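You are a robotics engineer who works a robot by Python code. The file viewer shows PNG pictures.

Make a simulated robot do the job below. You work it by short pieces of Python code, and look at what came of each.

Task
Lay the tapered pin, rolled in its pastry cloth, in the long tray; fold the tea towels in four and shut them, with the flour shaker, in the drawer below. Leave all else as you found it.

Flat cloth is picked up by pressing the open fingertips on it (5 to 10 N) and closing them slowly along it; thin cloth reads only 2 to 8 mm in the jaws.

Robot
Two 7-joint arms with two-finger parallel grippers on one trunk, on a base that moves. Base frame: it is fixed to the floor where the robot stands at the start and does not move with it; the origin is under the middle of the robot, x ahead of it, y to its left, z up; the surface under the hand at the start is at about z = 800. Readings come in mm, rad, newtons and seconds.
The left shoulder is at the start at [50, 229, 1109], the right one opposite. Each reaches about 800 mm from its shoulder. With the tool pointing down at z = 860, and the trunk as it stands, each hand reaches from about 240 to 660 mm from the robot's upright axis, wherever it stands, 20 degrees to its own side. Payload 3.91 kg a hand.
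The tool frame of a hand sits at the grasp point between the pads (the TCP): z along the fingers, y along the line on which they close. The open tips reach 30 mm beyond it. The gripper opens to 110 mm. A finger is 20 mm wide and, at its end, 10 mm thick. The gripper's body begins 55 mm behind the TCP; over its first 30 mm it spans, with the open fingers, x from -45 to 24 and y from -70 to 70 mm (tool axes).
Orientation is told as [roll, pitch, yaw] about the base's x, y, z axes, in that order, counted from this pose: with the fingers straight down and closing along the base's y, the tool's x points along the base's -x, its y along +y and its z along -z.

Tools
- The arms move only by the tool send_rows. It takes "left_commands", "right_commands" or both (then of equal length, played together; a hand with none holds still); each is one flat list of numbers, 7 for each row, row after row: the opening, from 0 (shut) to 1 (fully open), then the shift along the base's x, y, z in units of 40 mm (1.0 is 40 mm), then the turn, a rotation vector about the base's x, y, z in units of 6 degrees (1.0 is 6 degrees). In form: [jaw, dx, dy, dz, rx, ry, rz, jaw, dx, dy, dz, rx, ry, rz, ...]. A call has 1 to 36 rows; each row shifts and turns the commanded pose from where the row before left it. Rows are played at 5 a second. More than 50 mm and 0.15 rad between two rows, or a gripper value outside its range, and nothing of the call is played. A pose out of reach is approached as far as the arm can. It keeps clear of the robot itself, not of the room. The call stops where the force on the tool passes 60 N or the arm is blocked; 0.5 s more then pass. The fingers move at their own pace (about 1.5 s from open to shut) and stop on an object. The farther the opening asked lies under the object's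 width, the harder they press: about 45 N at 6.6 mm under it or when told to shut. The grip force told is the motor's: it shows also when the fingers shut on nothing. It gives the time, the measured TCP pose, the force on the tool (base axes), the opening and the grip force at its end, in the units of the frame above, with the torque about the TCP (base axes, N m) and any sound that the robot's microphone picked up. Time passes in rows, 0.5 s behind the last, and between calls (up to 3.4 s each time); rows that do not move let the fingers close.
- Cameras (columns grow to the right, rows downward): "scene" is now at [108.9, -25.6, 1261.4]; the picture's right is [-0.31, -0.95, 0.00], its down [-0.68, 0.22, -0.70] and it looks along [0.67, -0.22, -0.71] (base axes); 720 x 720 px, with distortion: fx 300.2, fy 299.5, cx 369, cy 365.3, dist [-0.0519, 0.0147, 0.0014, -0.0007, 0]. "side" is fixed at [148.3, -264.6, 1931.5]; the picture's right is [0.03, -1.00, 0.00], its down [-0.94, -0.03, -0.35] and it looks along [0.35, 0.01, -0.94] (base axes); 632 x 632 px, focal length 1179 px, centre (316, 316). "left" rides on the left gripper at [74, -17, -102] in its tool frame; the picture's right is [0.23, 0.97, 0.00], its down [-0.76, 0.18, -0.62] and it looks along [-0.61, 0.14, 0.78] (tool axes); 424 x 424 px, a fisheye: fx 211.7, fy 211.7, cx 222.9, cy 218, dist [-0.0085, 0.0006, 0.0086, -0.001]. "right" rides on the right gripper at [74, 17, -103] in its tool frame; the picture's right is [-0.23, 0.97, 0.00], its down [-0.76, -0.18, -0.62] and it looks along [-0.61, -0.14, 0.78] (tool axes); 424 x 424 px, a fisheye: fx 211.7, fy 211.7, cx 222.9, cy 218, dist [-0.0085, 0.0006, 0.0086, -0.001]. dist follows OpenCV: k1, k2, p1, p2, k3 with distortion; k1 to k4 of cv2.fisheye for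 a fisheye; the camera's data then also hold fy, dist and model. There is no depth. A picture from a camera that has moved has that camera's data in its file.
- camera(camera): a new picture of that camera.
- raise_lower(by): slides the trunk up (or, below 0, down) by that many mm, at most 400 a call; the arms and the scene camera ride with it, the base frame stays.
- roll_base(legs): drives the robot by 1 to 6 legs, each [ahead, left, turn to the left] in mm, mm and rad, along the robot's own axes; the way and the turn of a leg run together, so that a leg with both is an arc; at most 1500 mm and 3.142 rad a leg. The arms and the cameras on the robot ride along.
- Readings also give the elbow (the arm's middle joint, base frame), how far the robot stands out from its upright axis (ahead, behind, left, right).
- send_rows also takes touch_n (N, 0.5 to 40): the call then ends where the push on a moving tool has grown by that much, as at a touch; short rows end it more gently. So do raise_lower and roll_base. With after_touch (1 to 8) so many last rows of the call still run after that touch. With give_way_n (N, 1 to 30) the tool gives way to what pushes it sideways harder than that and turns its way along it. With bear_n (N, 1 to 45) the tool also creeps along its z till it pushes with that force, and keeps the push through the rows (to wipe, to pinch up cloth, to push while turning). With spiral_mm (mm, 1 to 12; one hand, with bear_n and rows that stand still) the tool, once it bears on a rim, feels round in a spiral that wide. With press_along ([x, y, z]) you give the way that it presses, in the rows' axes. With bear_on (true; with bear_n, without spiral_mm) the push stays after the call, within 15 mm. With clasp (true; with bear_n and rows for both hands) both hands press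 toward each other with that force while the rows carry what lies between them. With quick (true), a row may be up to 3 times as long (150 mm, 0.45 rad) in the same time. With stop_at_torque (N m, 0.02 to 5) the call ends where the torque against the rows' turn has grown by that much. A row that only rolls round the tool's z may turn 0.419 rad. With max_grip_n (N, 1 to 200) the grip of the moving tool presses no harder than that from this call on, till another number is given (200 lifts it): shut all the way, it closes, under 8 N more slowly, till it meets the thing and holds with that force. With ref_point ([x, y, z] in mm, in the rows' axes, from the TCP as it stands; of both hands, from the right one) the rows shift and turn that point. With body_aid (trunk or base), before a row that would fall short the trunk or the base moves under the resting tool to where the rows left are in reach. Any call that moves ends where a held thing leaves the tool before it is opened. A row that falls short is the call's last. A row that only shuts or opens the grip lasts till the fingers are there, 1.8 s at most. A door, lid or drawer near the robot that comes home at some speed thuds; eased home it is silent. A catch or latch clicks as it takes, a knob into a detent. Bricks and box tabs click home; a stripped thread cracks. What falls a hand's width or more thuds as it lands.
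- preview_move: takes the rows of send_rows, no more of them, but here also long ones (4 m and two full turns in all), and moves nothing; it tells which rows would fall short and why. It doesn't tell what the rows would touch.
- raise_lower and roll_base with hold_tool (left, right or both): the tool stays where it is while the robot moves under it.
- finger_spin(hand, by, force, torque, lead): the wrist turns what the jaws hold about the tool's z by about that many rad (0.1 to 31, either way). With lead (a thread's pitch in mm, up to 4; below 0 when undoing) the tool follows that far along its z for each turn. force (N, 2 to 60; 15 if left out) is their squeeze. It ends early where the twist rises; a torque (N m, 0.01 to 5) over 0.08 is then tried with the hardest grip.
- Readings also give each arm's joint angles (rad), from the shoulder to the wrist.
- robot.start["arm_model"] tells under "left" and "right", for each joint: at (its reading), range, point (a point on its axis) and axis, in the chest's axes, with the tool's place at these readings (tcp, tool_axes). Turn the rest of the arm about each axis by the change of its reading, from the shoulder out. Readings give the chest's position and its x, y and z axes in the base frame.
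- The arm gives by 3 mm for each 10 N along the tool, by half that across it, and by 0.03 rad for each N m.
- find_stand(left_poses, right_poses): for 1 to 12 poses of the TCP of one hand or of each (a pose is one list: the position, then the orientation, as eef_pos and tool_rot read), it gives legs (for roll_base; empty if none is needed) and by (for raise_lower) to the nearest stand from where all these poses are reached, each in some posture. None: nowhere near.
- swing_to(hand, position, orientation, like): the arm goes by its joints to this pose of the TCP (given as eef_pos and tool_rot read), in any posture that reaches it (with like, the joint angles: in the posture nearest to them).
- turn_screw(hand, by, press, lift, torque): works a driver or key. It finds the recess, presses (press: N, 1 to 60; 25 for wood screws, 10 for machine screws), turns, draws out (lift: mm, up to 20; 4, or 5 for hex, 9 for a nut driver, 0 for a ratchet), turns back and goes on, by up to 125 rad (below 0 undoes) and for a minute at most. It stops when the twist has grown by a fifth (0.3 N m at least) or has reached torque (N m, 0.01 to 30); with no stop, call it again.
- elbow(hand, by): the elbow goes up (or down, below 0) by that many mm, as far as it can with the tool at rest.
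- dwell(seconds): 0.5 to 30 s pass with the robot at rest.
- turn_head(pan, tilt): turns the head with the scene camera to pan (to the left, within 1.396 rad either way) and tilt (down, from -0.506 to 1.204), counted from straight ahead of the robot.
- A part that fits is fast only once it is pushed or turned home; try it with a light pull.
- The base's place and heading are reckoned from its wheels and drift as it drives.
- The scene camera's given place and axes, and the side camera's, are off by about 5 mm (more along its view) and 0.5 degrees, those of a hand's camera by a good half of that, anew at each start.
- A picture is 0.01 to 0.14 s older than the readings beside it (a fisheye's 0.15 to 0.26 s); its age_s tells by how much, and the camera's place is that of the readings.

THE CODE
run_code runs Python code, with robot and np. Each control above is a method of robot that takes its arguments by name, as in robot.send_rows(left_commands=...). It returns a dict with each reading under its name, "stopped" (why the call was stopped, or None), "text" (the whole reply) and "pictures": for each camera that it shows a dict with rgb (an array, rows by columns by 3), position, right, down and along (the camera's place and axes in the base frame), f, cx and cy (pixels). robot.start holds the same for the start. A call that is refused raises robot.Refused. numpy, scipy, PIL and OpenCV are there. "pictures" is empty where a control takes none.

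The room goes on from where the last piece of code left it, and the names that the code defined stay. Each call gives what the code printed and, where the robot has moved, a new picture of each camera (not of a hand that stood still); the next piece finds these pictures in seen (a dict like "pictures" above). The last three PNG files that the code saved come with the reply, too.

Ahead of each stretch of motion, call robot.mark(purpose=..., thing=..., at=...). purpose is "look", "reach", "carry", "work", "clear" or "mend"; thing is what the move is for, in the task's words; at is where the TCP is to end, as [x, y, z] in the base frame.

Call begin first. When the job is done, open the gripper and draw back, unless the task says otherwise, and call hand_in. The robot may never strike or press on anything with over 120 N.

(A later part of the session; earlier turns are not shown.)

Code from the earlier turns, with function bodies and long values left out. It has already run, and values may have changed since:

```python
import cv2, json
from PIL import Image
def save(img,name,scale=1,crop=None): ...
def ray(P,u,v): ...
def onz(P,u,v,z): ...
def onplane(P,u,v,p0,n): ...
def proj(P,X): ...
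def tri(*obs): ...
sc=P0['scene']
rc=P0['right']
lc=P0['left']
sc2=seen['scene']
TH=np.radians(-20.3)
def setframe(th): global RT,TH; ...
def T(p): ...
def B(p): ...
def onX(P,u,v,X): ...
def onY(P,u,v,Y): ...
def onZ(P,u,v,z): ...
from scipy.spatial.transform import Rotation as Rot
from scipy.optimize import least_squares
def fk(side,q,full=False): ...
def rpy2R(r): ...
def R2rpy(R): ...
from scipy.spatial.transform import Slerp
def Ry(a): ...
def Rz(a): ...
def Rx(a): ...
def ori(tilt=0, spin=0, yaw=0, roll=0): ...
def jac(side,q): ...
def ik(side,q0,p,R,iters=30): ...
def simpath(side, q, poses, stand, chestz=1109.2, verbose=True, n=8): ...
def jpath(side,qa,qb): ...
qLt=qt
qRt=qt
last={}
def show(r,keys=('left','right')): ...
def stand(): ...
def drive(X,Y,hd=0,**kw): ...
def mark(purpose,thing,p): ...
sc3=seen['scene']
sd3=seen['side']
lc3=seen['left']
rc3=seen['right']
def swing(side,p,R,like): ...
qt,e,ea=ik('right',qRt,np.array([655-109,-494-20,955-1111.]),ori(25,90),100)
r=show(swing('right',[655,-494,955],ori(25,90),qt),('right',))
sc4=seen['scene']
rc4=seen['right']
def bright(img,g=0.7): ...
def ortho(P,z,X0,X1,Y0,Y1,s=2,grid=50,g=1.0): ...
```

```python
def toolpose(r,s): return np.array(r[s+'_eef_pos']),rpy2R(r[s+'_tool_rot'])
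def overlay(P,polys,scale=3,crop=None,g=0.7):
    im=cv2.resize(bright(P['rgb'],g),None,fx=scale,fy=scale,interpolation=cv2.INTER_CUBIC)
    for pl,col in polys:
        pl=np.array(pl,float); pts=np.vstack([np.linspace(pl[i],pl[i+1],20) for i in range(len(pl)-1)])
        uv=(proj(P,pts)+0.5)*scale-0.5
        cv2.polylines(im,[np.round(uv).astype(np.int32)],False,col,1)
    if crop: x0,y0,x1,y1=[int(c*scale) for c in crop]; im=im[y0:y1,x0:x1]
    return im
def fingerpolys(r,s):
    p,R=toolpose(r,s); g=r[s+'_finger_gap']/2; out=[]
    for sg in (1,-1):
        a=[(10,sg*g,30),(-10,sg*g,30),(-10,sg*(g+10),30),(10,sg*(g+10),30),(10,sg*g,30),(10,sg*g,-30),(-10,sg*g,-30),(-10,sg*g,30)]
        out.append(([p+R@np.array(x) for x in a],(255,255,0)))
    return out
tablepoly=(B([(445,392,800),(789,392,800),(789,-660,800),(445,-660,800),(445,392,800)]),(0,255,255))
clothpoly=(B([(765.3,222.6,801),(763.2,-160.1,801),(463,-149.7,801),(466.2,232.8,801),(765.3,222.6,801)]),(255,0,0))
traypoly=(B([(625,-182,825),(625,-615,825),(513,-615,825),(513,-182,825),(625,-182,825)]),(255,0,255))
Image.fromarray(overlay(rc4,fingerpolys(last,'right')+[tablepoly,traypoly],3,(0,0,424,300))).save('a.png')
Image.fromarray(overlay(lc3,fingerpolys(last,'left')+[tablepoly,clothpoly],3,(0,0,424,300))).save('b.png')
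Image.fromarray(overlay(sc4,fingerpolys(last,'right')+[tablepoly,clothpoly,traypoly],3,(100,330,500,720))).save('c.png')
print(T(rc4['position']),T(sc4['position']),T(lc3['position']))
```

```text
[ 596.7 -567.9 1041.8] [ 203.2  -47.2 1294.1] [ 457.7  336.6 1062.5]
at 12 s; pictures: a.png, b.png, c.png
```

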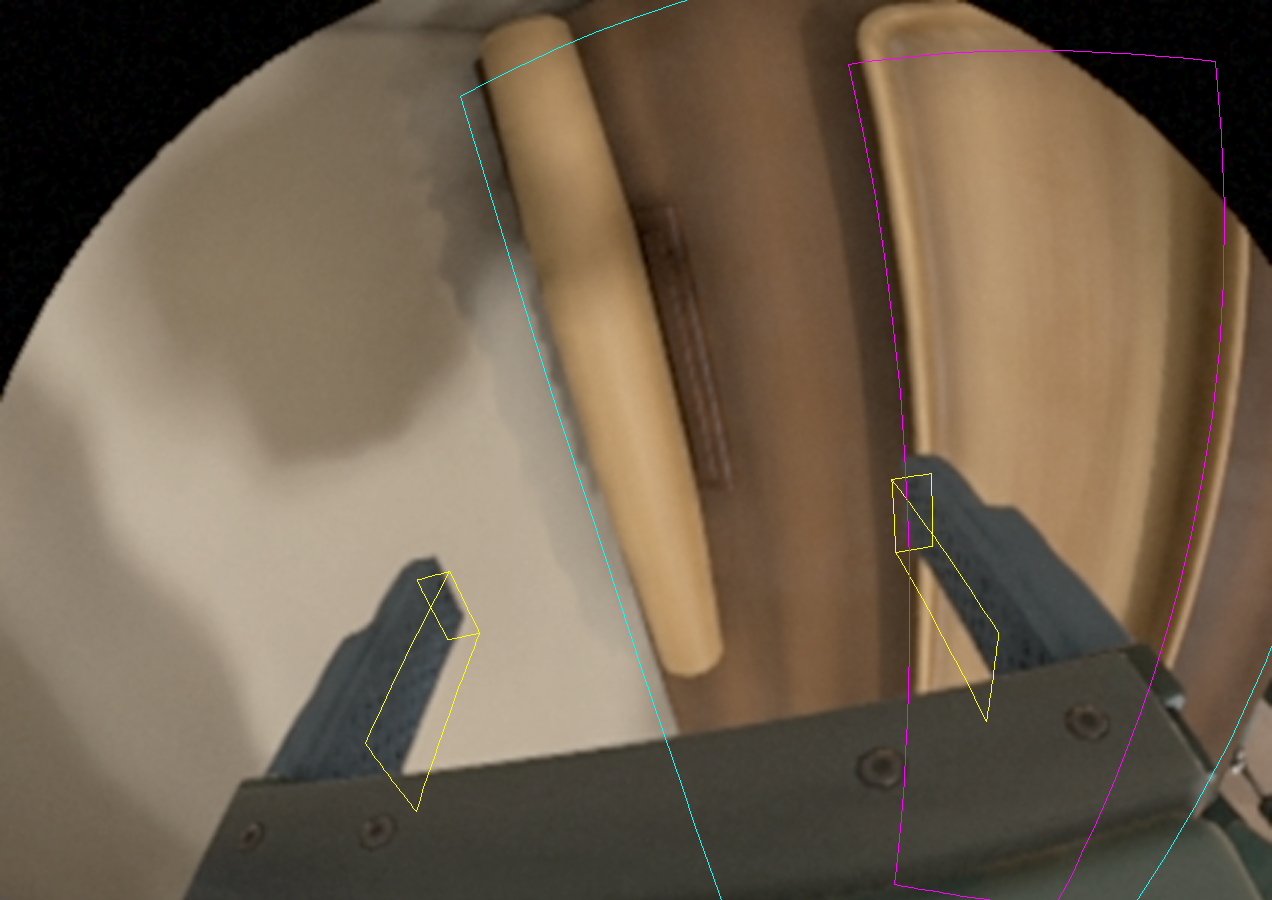

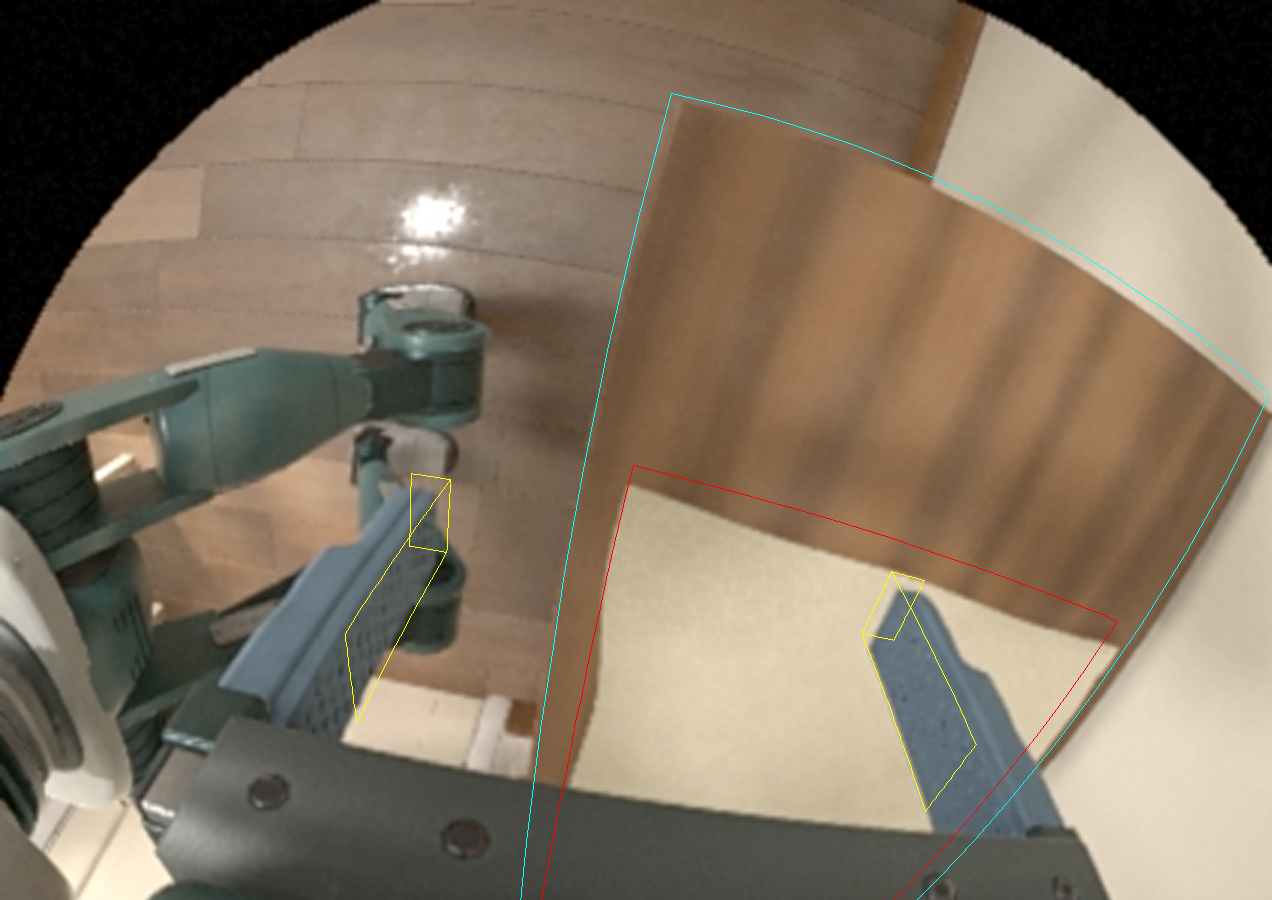

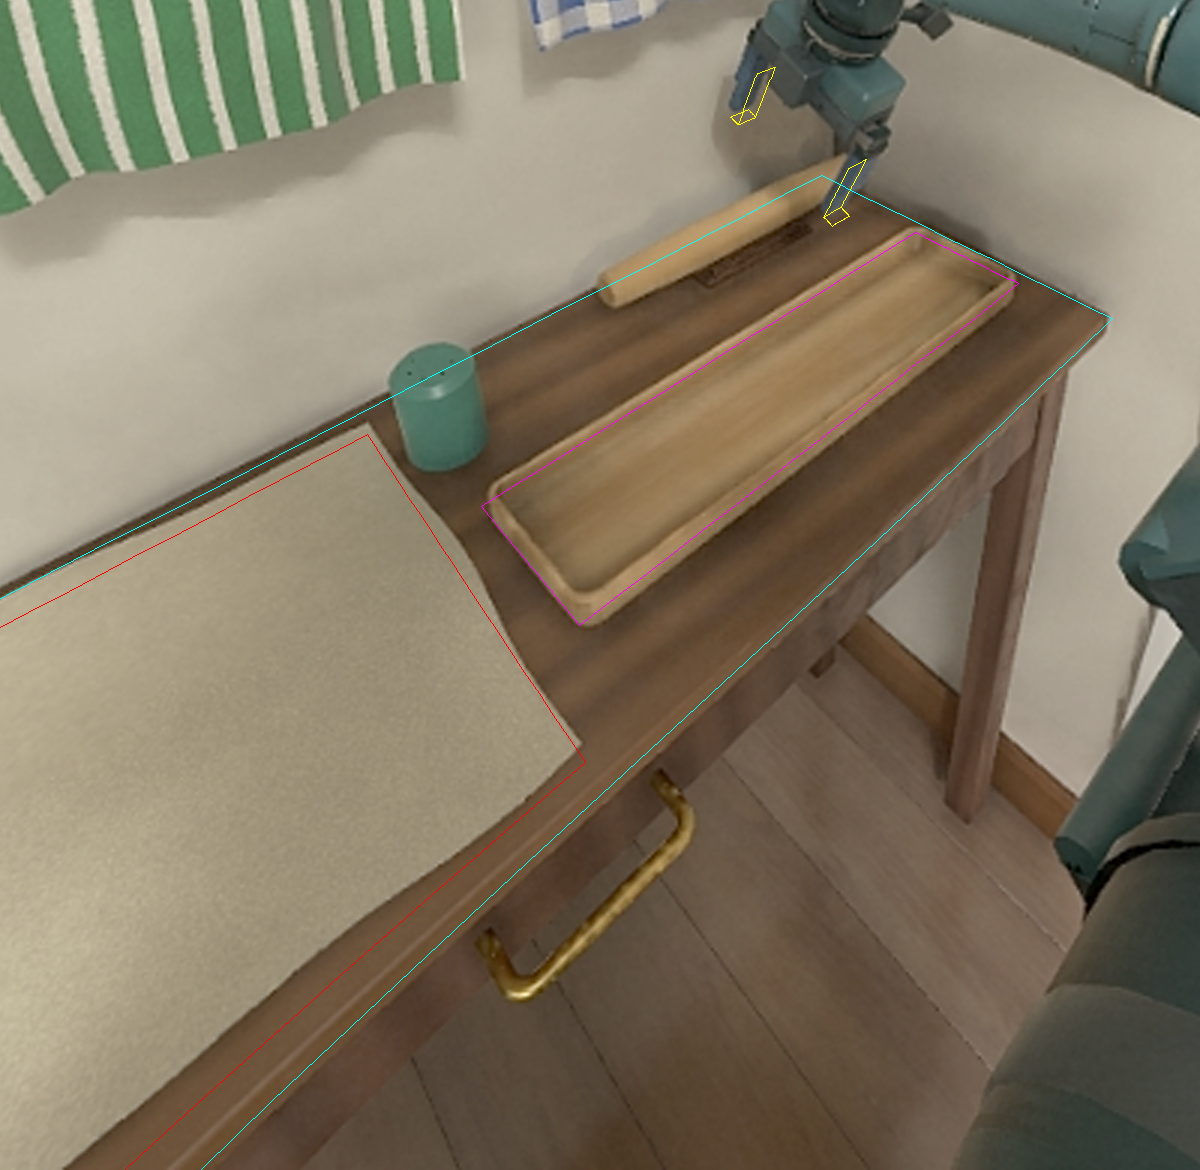

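```python
save(bright(rc4['rgb']),'a.png',8,(110,130,350,230))
save(bright(lc3['rgb']),'b.png',8,(100,140,340,240))
f3=lambda x,y:((x+.5)/3-.5,(y+.5)/3-.5)
obsR={(10,-1):f3(436,558),(-10,-1):f3(463,617),(10,1):f3(905,458),(-10,1):f3(907,528)}
obsL={(10,-1):f3(433,492),(-10,-1):f3(434,565),(10,1):f3(900,590),(-10,1):f3(869,650)}
def fitcam(P,s,obs,r):
    p,R=toolpose(r,s)
    def f(x):
        Q=dict(P); Q['position']=P['position']+R@x[:3]
        return np.concatenate([proj(Q,p+R@np.array([a,sg*55,30]))[0]-np.array(uv) for (a,sg),uv in obs.items()])
    o=least_squares(f,np.zeros(3)); return o.x,o.fun
print(fitcam(rc4,'right',obsR,last)); print(fitcam(lc3,'left',obsL,last))
```

```text
(array([-8.3, -1.5,  6. ]), array([-0.6, -1.5,  1. ,  1. , -0.5, -1.1,  0.1,  1.7]))
(array([-0.9,  0.8,  9.1]), array([ 0.6, -0.2, -0.6,  0.8,  0.1, -0.9, -0.2,  0.3]))
at 12 s; pictures: a.png, b.png
```

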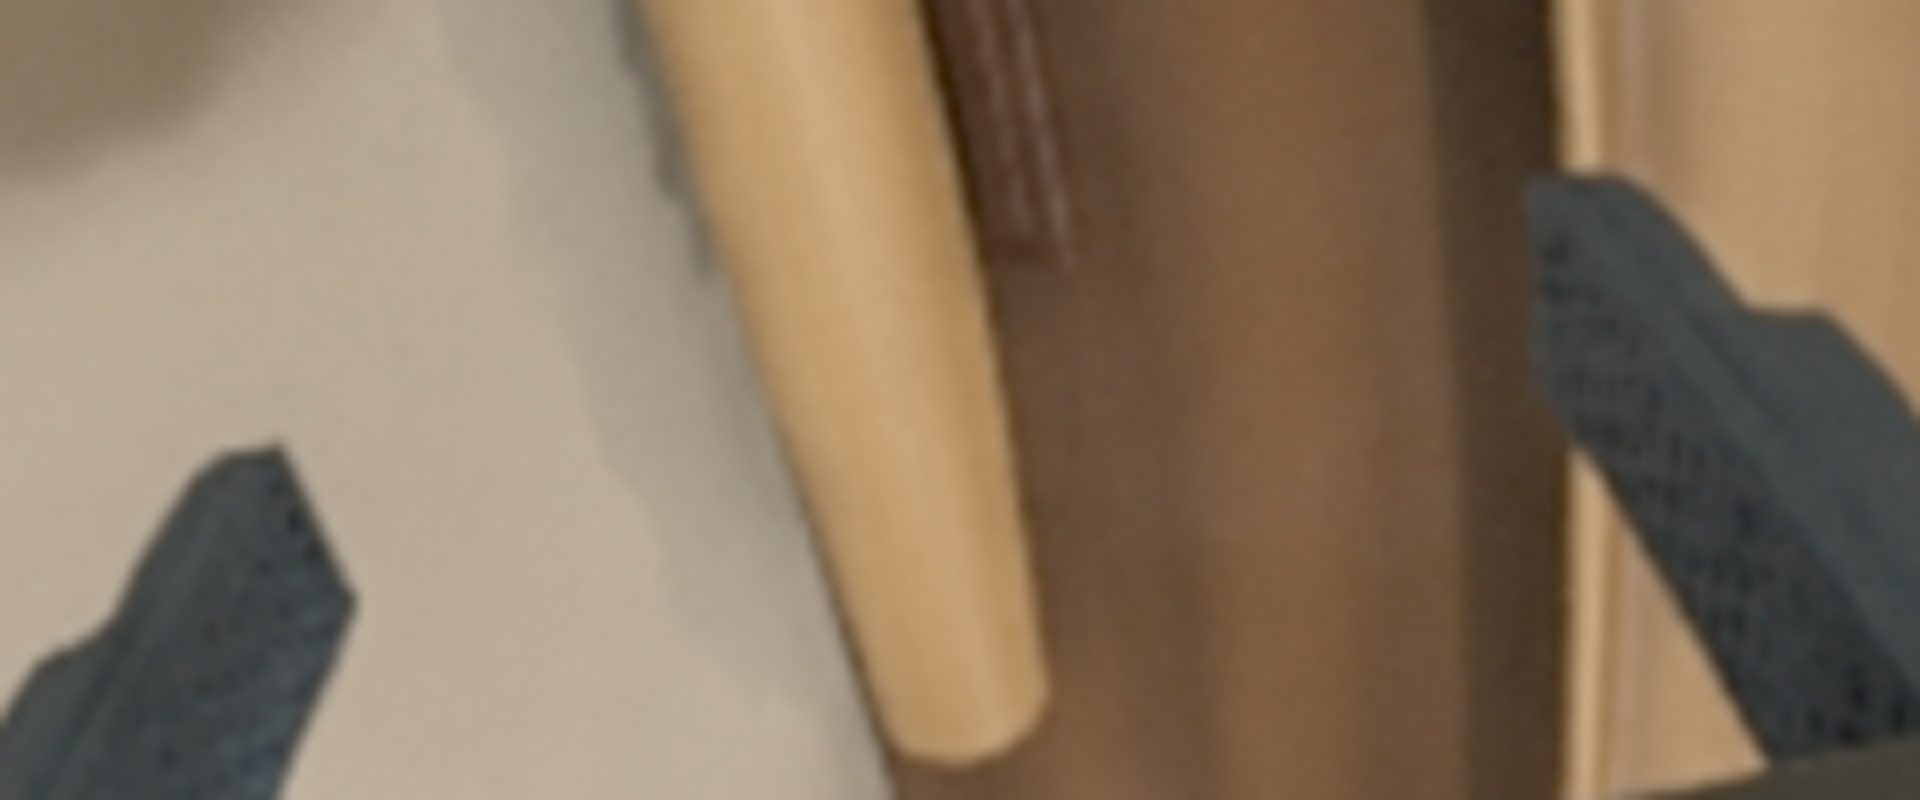

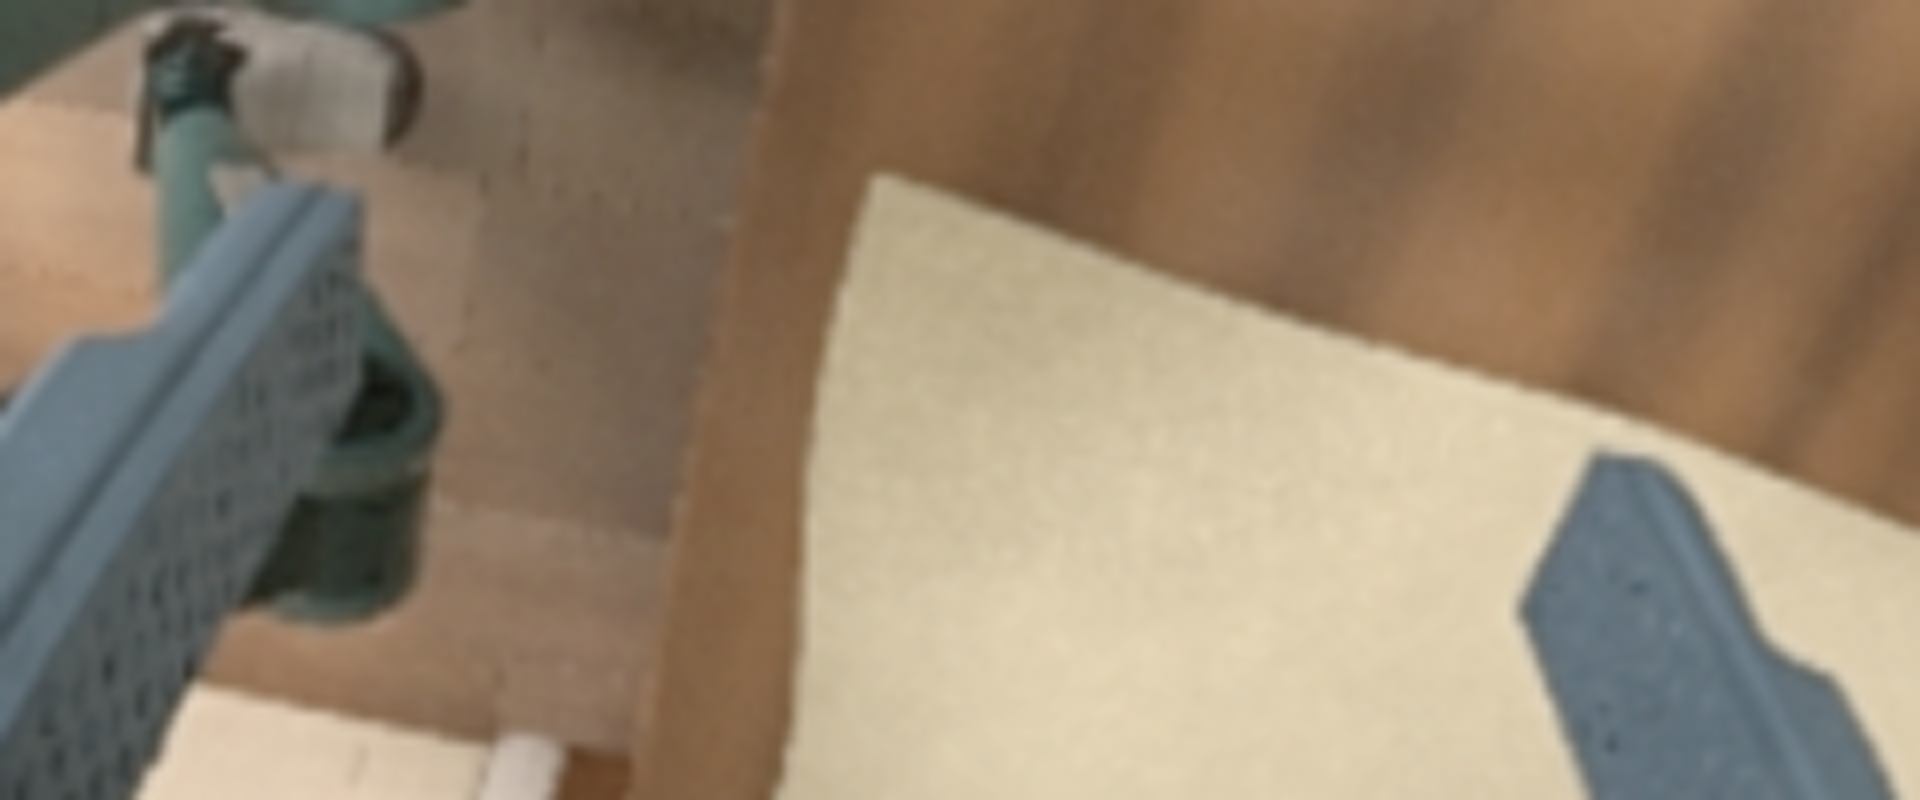

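```python
def patches(items,name,h=12,s=8,cols=6):
    tiles=[]
    for lab,P,u,v in items:
        im=cv2.copyMakeBorder(bright(P['rgb']),h+2,h+2,h+2,h+2,cv2.BORDER_CONSTANT)
        M=np.array([[s,0,h*s-(u+h+2)*s],[0,s,h*s-(v+h+2)*s]],float)
        t=cv2.warpAffine(im,M,(2*h*s,2*h*s),flags=cv2.INTER_CUBIC)
        cv2.drawMarker(t,(h*s,h*s),(255,0,0),cv2.MARKER_CROSS,14,1); cv2.putText(t,lab,(2,12),0,0.42,(255,255,0),1); tiles.append(t)
    while len(tiles)%cols: tiles.append(np.zeros_like(tiles[0]))
    Image.fromarray(np.vstack([np.hstack(tiles[i:i+cols]) for i in range(0,len(tiles),cols)])).save(name)
V=dict(sd=sd3,sc=sc,sc2=sc2,sc4=sc4,lc=lc,rc=rc,lc3=lc3,rc3=rc3,rc4=rc4)
OB=[('cFL','sd',145.5,118.5),('cFR','sd',476,242),('cNR','sd',362,501),('cNL','sd',10.5,356),('tFL','sd',19,52.5),
('cFR','sc',444.5,314),('cNR','sc',459,405),('cNL','sc',264.5,396.5),('tNL','sc',183,401),
('cFR','sc2',307,424),('cNR','sc2',343.5,514.5),('cNL','sc2',90.5,611.5),('tNR','sc2',539,443),
('cFR','sc4',222.5,471),('cNR','sc4',293.5,578),('tNR','sc4',469.5,436),
('cNR','lc',43,97),('cNL','lc',256,210),('cFR','lc',31.5,223),
('cNR','rc',262,150.5),('cNL','rc',415.5,190),('tNR','rc',11,135),
('cNL','lc3',209,161.5),('cFL','lc3',373,216),('tNL','lc3',227,34),
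('cNR','rc3',338,123),('tNR','rc3',61,178),('tFR','rc4',160,18)]
patches([(a+' '+b,V[b],u,v) for a,b,u,v in OB],'a.png',cols=7)
```

```text
at 12 s; pictures: a.png
```

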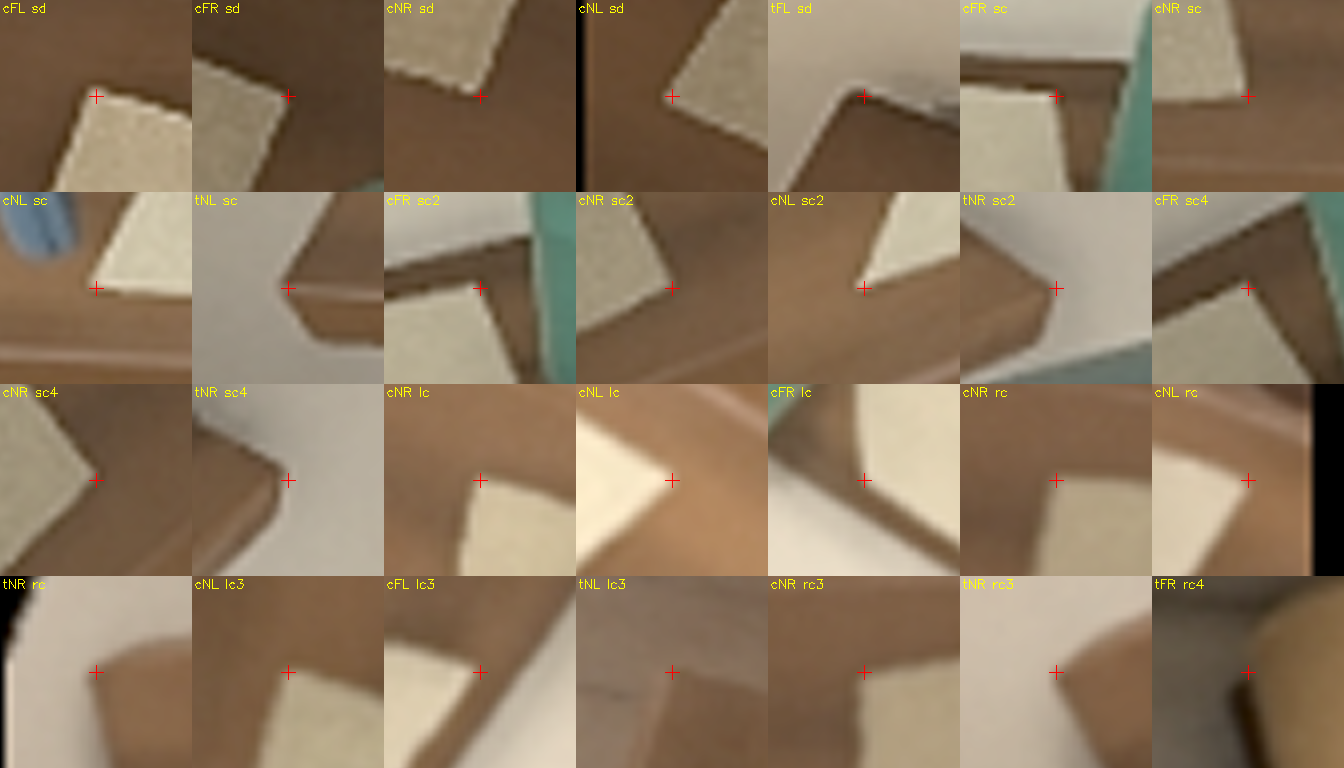

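```python
OB=[('cFL','sd',145,117.6),('cFR','sd',476.2,242),('cNR','sd',361.7,501),('cNL','sd',10,356),('tFL','sd',17.5,51.5),
('cFR','sc',444.5,313.6),('cNR','sc',459,405.2),('cNL','sc',263.3,396.7),('tNL','sc',182,400.7),
('cFR','sc2',307,423.6),('cNR','sc2',343.7,514.5),('cNL','sc2',89.5,611.7),('tNR','sc2',539,442.7),
('cFR','sc4',222.5,470.6),('cNR','sc4',293.3,578),('tNR','sc4',469,435.3),
('cNR','lc',42.5,96.5),('cNL','lc',256,210),('cFR','lc',31.3,223.5),
('cNR','rc',261.3,150),('cNL','rc',415.5,190),('tNR','rc',10,135),
('cNL','lc3',208.7,161),('cFL','lc3',372.7,215.3),('tNL','lc3',226.7,33.3),
('cNR','rc3',337.3,123),('tNR','rc3',60.7,178)]
f8=lambda x,y,x0,y0:(x0+(x+.5)/8-.5,y0+(y+.5)/8-.5)
obsR={(10,-1):f8(280,440,110,130),(-10,-1):f8(358,602,110,130),(10,1):f8(1525,182,110,130),(-10,1):f8(1535,385,110,130)}
obsL={(10,-1):f8(362,190,100,140),(-10,-1):f8(362,385,100,140),(10,1):f8(1597,450,100,140),(-10,1):f8(1516,610,100,140)}
camof=dict(sd='side',sc='scene',sc2='scene',sc4='scene',lc='left',lc3='left',rc='right',rc3='right',rc4='right')
standof=dict(sd=0,sc=0,sc2=0,sc4=1,lc=0,lc3=1,rc=0,rc3=1,rc4=1)
def camfix(P,e):
    A=np.stack([P['right'],P['down'],P['along']],1); A2=A@Rot.from_rotvec(np.radians(e[3:])).as_matrix()
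    Q=dict(P); Q['position']=np.array(P['position'])+A@e[:3]; Q['right'],Q['down'],Q['along']=A2.T; return Q
def movecam(P,t,rv,c):
    R=Rot.from_rotvec(np.radians(rv)).as_matrix(); Q=dict(P); Q['position']=R@(P['position']-c)+c+t
    for k in('right','down','along'): Q[k]=R@P[k]
    return Q
cams=['side','scene','left','right']; armv=['lc','lc3','rc','rc3','rc4']
pR4=toolpose(last,'right'); pL3=toolpose(last,'left')
def unpack(x):
    d={}; i=0
    for c in cams: d[c]=x[i:i+6]; i+=6
    for a in armv: d['a'+a]=x[i:i+6]; i+=6
    d['odo']=x[i:i+3]; i+=3
    d['c']=x[i:i+8].reshape(4,2); i+=8
    d['t']=x[i:i+6]; i+=6
    d['tip']=x[i:i+2]
    return d
def feats(d):
    X0,X1,Y0,Y1,th,z=d['t']; R=Rz(th); F={}
    for n,p in dict(tNL=(X0,Y1),tFL=(X1,Y1),tNR=(X0,Y0)).items(): F[n]=B(R@np.array([p[0],p[1],z]))
    for n,p in zip(['cFL','cFR','cNR','cNL'],d['c']): F[n]=B([p[0],p[1],z+1.5])
    return F
def viewcam(d,v):
    Q=camfix(V[v],d[camof[v]])
    if v in armv: Q=movecam(Q,d['a'+v][:3],d['a'+v][3:],Q['position'])
    if standof[v]: Q=movecam(Q,np.r_[d['odo'][:2],0],[0,0,d['odo'][2]],np.array([108,-18,0.]))
    return Q
def res(x):
    d=unpack(x); F=feats(d); out=[]
    for n,v,u,w in OB: out+=list((proj(viewcam(d,v),F[n])[0]-[u,w])/0.5)
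    for P,c,(p,R),ob in ((rc4,'right',pR4,obsR),(lc3,'left',pL3,obsL)):
        Q=camfix(P,d[c])
        for (a,sg),uv in ob.items(): out+=list((proj(Q,p+R@np.array([a,sg*(55+d['tip'][0]),30+d['tip'][1]]))[0]-uv)/0.6)
    for c in cams:
        k=1 if c in('side','scene') else .6
        out+=list(d[c]/(k*np.array([3.5,3.5,7,.4,.4,.4])))
    for a in armv: out+=list(d['a'+a]/np.array([2.5,2.5,2.5,.3,.3,.3]))
    out+=list(d['odo']/[4,4,.5]); out+=list(d['tip']/[1.5,1.5]); out.append((d['t'][5]-800)/5)
    return np.array(out)
x0=np.r_[np.zeros(24+30+3),765,222,763,-160,463,-150,466,233,445,789,-660,392,0,800,0,0]
o=least_squares(res,x0); D=unpack(o.x)
for k,v in D.items(): print(k,np.round(v,2).tolist())
print('rms',np.sqrt(np.mean(o.fun**2)),o.fun[:70])
Q=camfix(rc4,D['right']); Q2=camfix(sc4,D['scene'])
Image.fromarray(np.vstack([ortho(Q,835,660,790,-700,-280,2.5,g=0.7),ortho(Q2,835,660,790,-700,-280,2.5,g=0.7)])).save('c.png')
```

```text
side [-0.19, -0.69, -2.09, -0.08, 0.17, 0.12]
scene [4.91, -0.01, -7.4, -0.11, 0.19, -0.14]
left [0.3, -3.44, 2.03, 0.16, 0.11, -0.19]
right [0.84, 3.58, 3.83, -0.1, 0.01, -0.1]
alc [2.03, 0.49, -1.79, 0.21, 0.01, 0.12]
alc3 [0.74, -0.16, -3.01, 0.2, 0.26, 0.33]
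arc [-1.17, 1.21, 1.51, 0.12, 0.04, -0.23]
arc3 [-0.76, 1.56, 1.48, 0.12, 0.02, -0.15]
arc4 [0.0, 0.0, 0.0, 0.0, -0.0, 0.0]
odo [0.41, -1.48, 0.16]
c [[765.95, 219.15], [762.07, -164.52], [462.18, -152.72], [465.67, 229.89]]
t [445.28, 786.18, -657.79, 393.36, -0.44, 802.51]
tip [2.0, 0.1]
rms 0.525193976798555 [ 0.5  0.1  0.1 -0.1 -0.  -0.3 -0.6  0.3  0.1  0.1 -0.1  0.   0.8 -0.3
  0.2 -0.2 -0.4  0.3  0.2  0.2  0.1 -0.  -0.  -0.  -0.7  0.7  0.1 -0.
 -0.  -0.   0.1 -0.6  0.1  0.2 -0.1  0.1  0.4 -0.2  0.3 -0.7 -0.1  0.8
 -0.2  0.2 -0.1  0.5 -0.1 -1.1  0.2  0.1  0.3  0.1 -0.3 -0.2  0.1  0.1
  0.8  1.6 -0.4 -0.3 -0.4 -0.8  0.7 -0.2 -1.1 -0.2  0.3 -0.3 -0.   0.3]
at 12 s; pictures: c.png
```

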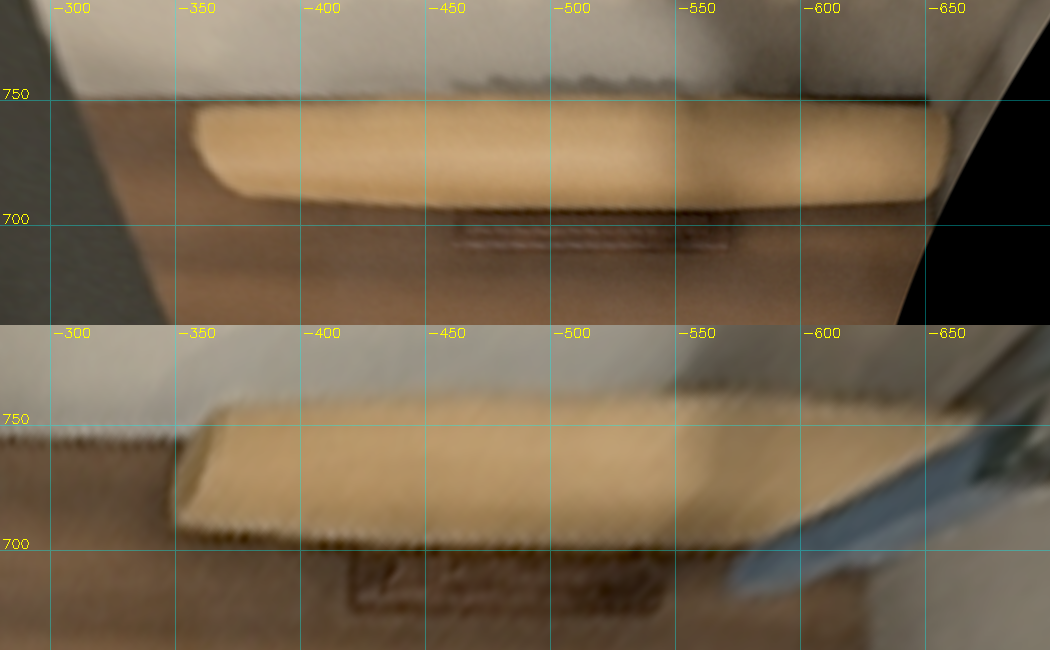

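```python
from scipy.interpolate import PchipInterpolator
CE={c:D[c].copy() for c in cams}
def cam(name,P=None): return camfix(seen[name] if P is None else P,CE[name])
JAW={'left':1.0,'right':1.0}
def cur(s): return T(last[s+'_eef_pos']),RT.T@rpy2R(last[s+'_tool_rot'])
def tcp_from_tip(tip,R,d=30): return np.array(tip,float)-d*R[:,2]
def plan(wl=None,wr=None,v=36,w=0.125,hold=0,ease=2.0,n=None):
    """waypoints (tcp,R,gap_mm or None) in table frame; both lists have equal length. returns dict of pose lists"""
    W={s:x for s,x in(('left',wl),('right',wr)) if x}
    K=len(next(iter(W.values()))); full={}
    for s,x in W.items():
        p,R=cur(s); j=JAW[s]; L=[(p,R,j)]
        for (pp,RR,g) in x:
            j=j if g is None else g/110.; L.append((np.array(pp,float),RR,j))
        full[s]=L
    cost=[max([0.05]+[max(np.linalg.norm(L[i+1][0]-L[i][0])/v,Rot.from_matrix(L[i+1][1]@L[i][1].T).magnitude()/w) for L in full.values()]) for i in range(K)]
    u=np.r_[0,np.cumsum(cost)]; N=n or max(1,int(np.ceil(u[-1]+ease)))
    while True:
        tt=(np.arange(N)+.5); sp=np.minimum(1,np.minimum(tt,N-tt)/max(ease,1e-6)); ss=np.cumsum(sp)/sp.sum()*u[-1]; ss[-1]=u[-1]; out={}; ok=True
        for s,L in full.items():
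            P=PchipInterpolator(u,np.array([l[0] for l in L]))(ss); Rs=Slerp(u,Rot.from_matrix([l[1] for l in L]))(ss).as_matrix()
            js=[L[min(K,int(np.searchsorted(u,x-1e-9)))][2] for x in ss]
            seq=[(P[i],Rs[i],js[i]) for i in range(N)]+[(P[-1],Rs[-1],js[-1])]*hold
            pr=[L[0]]+seq
            if max(np.linalg.norm(pr[i+1][0]-pr[i][0]) for i in range(N))>49 or max(Rot.from_matrix(pr[i+1][1]@pr[i][1].T).magnitude() for i in range(N))>0.147: ok=False
            out[s]=seq
        if ok: return out
        N+=1
def torows(s,seq,start=None):
    p,R=start or cur(s); rows=[]
    for (pp,RR,j) in seq:
        rows.append([float(np.clip(j,0,1))]+(B(pp-p)/40).tolist()+(B(Rot.from_matrix(RR@R.T).as_rotvec())/np.radians(6)).tolist()); p,R=pp,RR
    return rows
def play(pl,**kw):
    rows={s:torows(s,seq) for s,seq in pl.items()}; N=len(next(iter(rows.values())))
    for a in range(0,N,36):
        r=robot.send_rows(**{s+'_commands':[x for row in rr[a:a+36] for x in row] for s,rr in rows.items()},**kw)
        for s,rr in rows.items(): JAW[s]=rr[min(a+36,N)-1][0]
        if r['stopped']: break
    return show(r,tuple(pl))
def prev(pl):
    r=robot.preview_move(**{s+'_commands':[x for row in torows(s,seq)[:36] for x in row] for s,seq in pl.items()}); print('preview',len(next(iter(pl.values()))),'rows:',r['text'])
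def go(wl=None,wr=None,v=36,w=0.125,hold=0,ease=2.0,n=None,**kw): return play(plan(wl,wr,v,w,hold,ease,n),**kw)
def grip(left=None,right=None,n=1,**kw):
    a={}
    for s,g in(('left',left),('right',right)):
        if g is not None: JAW[s]=g/110.; a[s+'_commands']=[g/110.,0,0,0,0,0,0]*n
    return show(robot.send_rows(**a,**kw),tuple(k[:-9] for k in a))
Rp=ori(22,90); pinc=np.array([729,-509,834.]); tg=pinc-24*Rp[:,2]
mark("reach","tapered pin",tg)
pl=plan(wr=[(tg-55*Rp[:,2],Rp,66),(tg-8*Rp[:,2],Rp,66)],v=22)
prev(pl)
r=play(pl)
```

```text
preview 8 rows: every row is in reach
t 13.6 stopped: None
right tcp [ 717.1 -508.6  863.1] tip [ 728.4 -508.6  835.3] z [0.38, 0.0, -0.93] F [-0.1  0.1  0.5] gap 66.2 grip 0.0 q [1.36, 0.95, -1.44, 0.81, 1.57, -1.08, -1.72] elb [ 352. -448. 1073.]
  >> right joints allow a turn about the tool's z of: [4.712, -1.222]
at 14 s; pictures: scene, right, side
```

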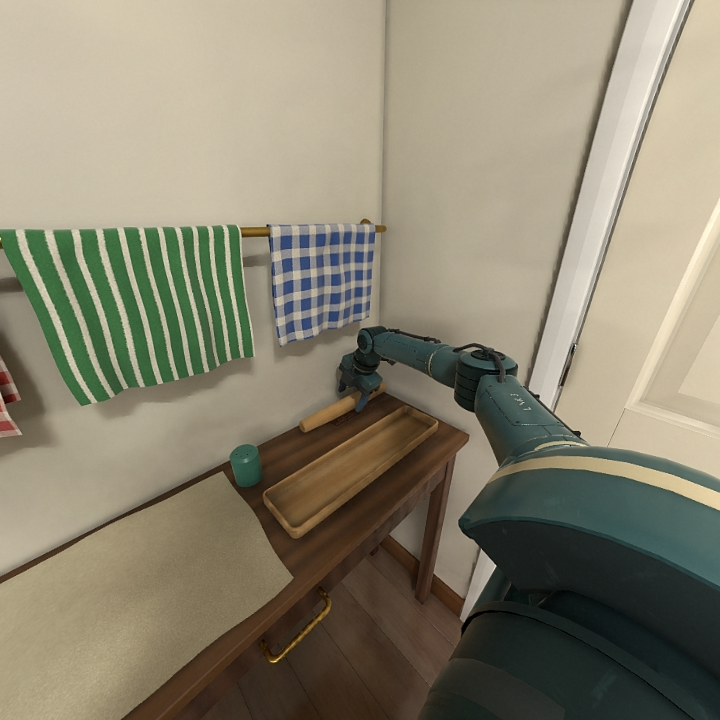

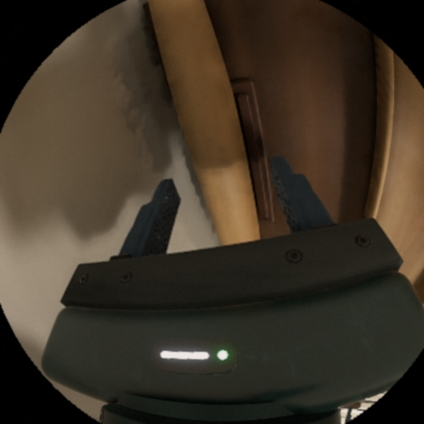

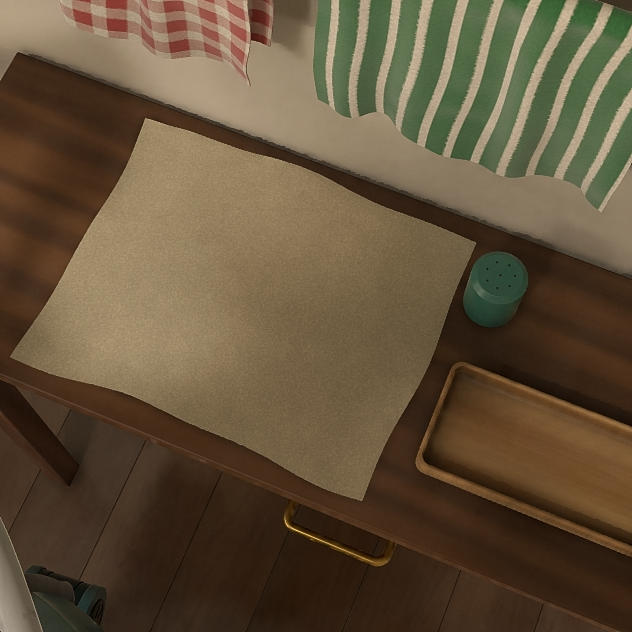

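```python
rc5=cam('right'); Q4=camfix(rc4,CE['right'])
Image.fromarray(np.vstack([ortho(rc5,834,660,790,-620,-400,4,grid=20,g=0.6),ortho(Q4,834,660,790,-620,-400,4,grid=20,g=0.6)])).save('a.png')
print(T(rc5['position']),T(Q4['position']))
print('rest corners',[ (T(a),b) for a,b in (tri((rc5,251,79),(Q4,224,68.5)),tri((rc5,274,221),(Q4,243.5,163)))])
save(bright(rc5['rgb'],.55),'b.png',4,(120,0,340,260))
```

```text
[ 662.7 -576.7  951. ] [ 597.3 -562.6 1041.2]
rest corners [(array([ 701.9, -571.1,  809.3]), [0.4, 0.4]), (array([ 702. , -449.7,  811.1]), [0.9, 0.9])]
at 14 s; pictures: a.png, b.png
```

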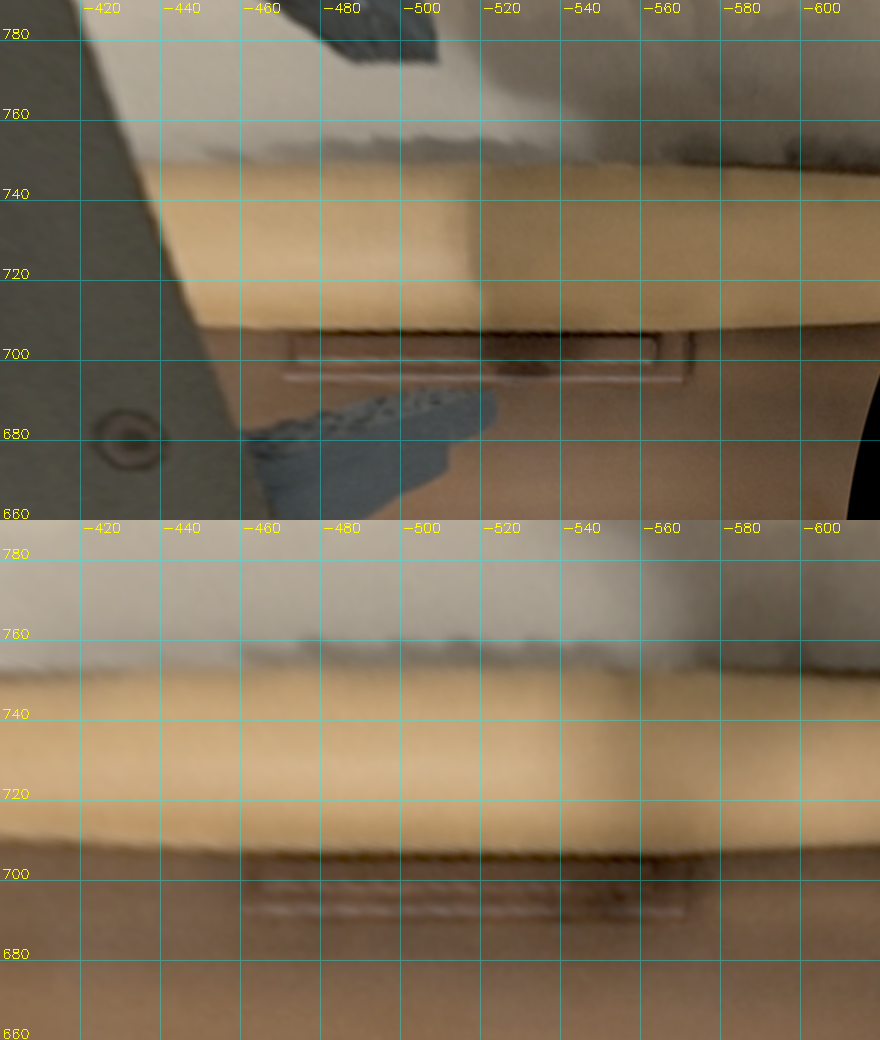

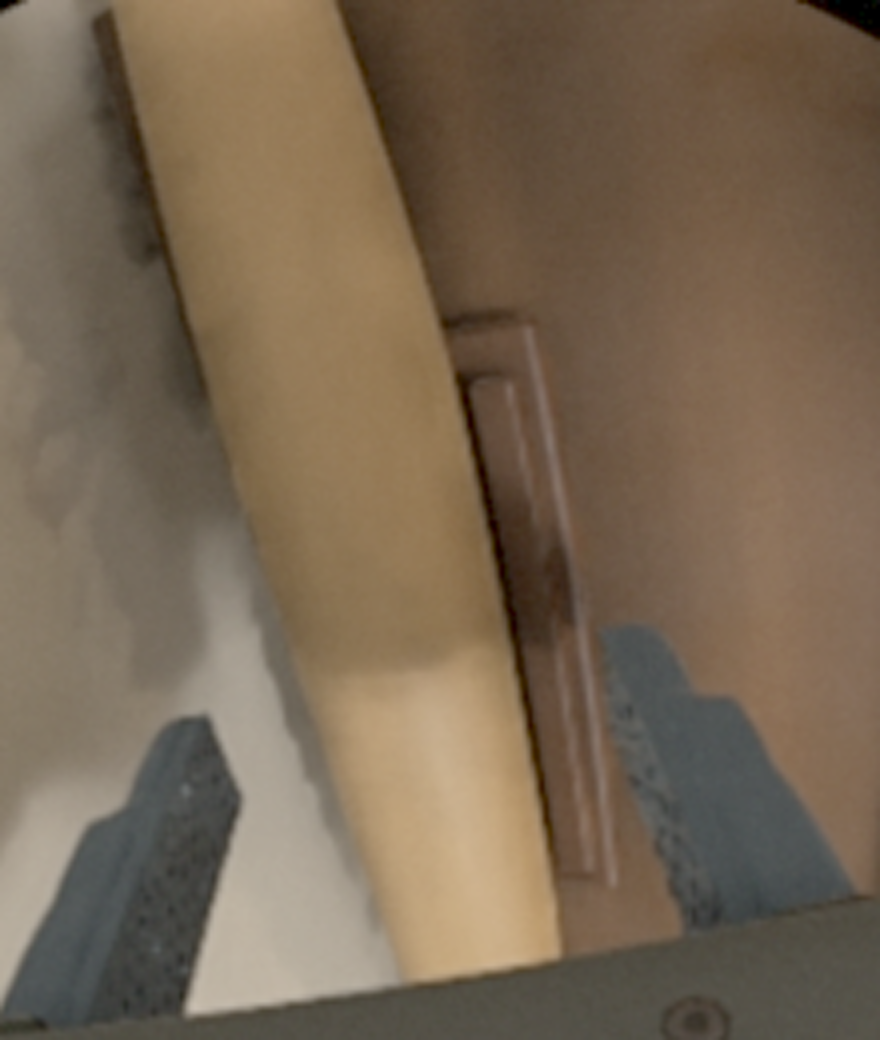

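```python
print('lip',[ (T(a),b) for a,b in (tri((rc5,247.5,95),(Q4,221.2,76.3)),tri((rc5,268.7,217.5),(Q4,238,161)))])
# lengths along Y fix the heights: plate and lip ends seen from two heights
for z in (802,806,810,814,818,822):
    print(z,'plate',onZ(rc5,253,79,z)[:2],onZ(rc5,274,221,z)[:2],onZ(Q4,224.5,68.5,z)[:2],onZ(Q4,243.5,163,z)[:2],'lip',onZ(rc5,247.5,95,z)[:2],onZ(rc5,268.7,217.5,z)[:2],onZ(Q4,221.2,76.3,z)[:2],onZ(Q4,238,161,z)[:2])
sc5=cam('scene')
save(bright(sc5['rgb'],.6),'a.png',10,(290,370,400,445))
save(bright(rc4['rgb'],.55),'b.png',8,(190,55,270,175))
save(bright(sc['rgb'],.55),'c.png',10,(520,300,660,350))
```

```text
lip [(array([ 702.4, -562.2,  821.3]), [1.0, 1.0]), (array([ 707. , -454.4,  813.2]), [2.0, 2.0])]
802 plate [ 702.7 -570.1] [ 703.6 -442.2] [ 704.3 -571.6] [ 707.1 -444.7] lip [ 709. -559.] [ 708.5 -446.2] [ 710.8 -563. ] [ 714.5 -447.7]
806 plate [ 701.6 -570.3] [ 702.5 -445.8] [ 702.5 -571.5] [ 705.2 -446.6] lip [ 707.8 -559.5] [ 707.3 -449.7] [ 708.9 -563. ] [ 712.6 -449.7]
810 plate [ 700.5 -570.5] [ 701.4 -449.5] [ 700.7 -571.3] [ 703.4 -448.6] lip [ 706.5 -560. ] [ 706.1 -453.2] [ 707. -563.] [ 710.6 -451.6]
814 plate [ 699.5 -570.7] [ 700.3 -453.1] [ 698.9 -571.2] [ 701.6 -450.6] lip [ 705.3 -560.5] [ 704.8 -456.7] [ 705.1 -563. ] [ 708.6 -453.5]
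818 plate [ 698.4 -570.8] [ 699.2 -456.7] [ 697.1 -571. ] [ 699.7 -452.5] lip [ 704.1 -560.9] [ 703.6 -460.2] [ 703.2 -563. ] [ 706.7 -455.4]
822 plate [ 697.3 -571. ] [ 698.1 -460.3] [ 695.4 -570.9] [ 697.9 -454.5] lip [ 702.8 -561.4] [ 702.4 -463.7] [ 701.3 -563. ] [ 704.7 -457.3]
at 14 s; pictures: a.png, b.png, c.png
```

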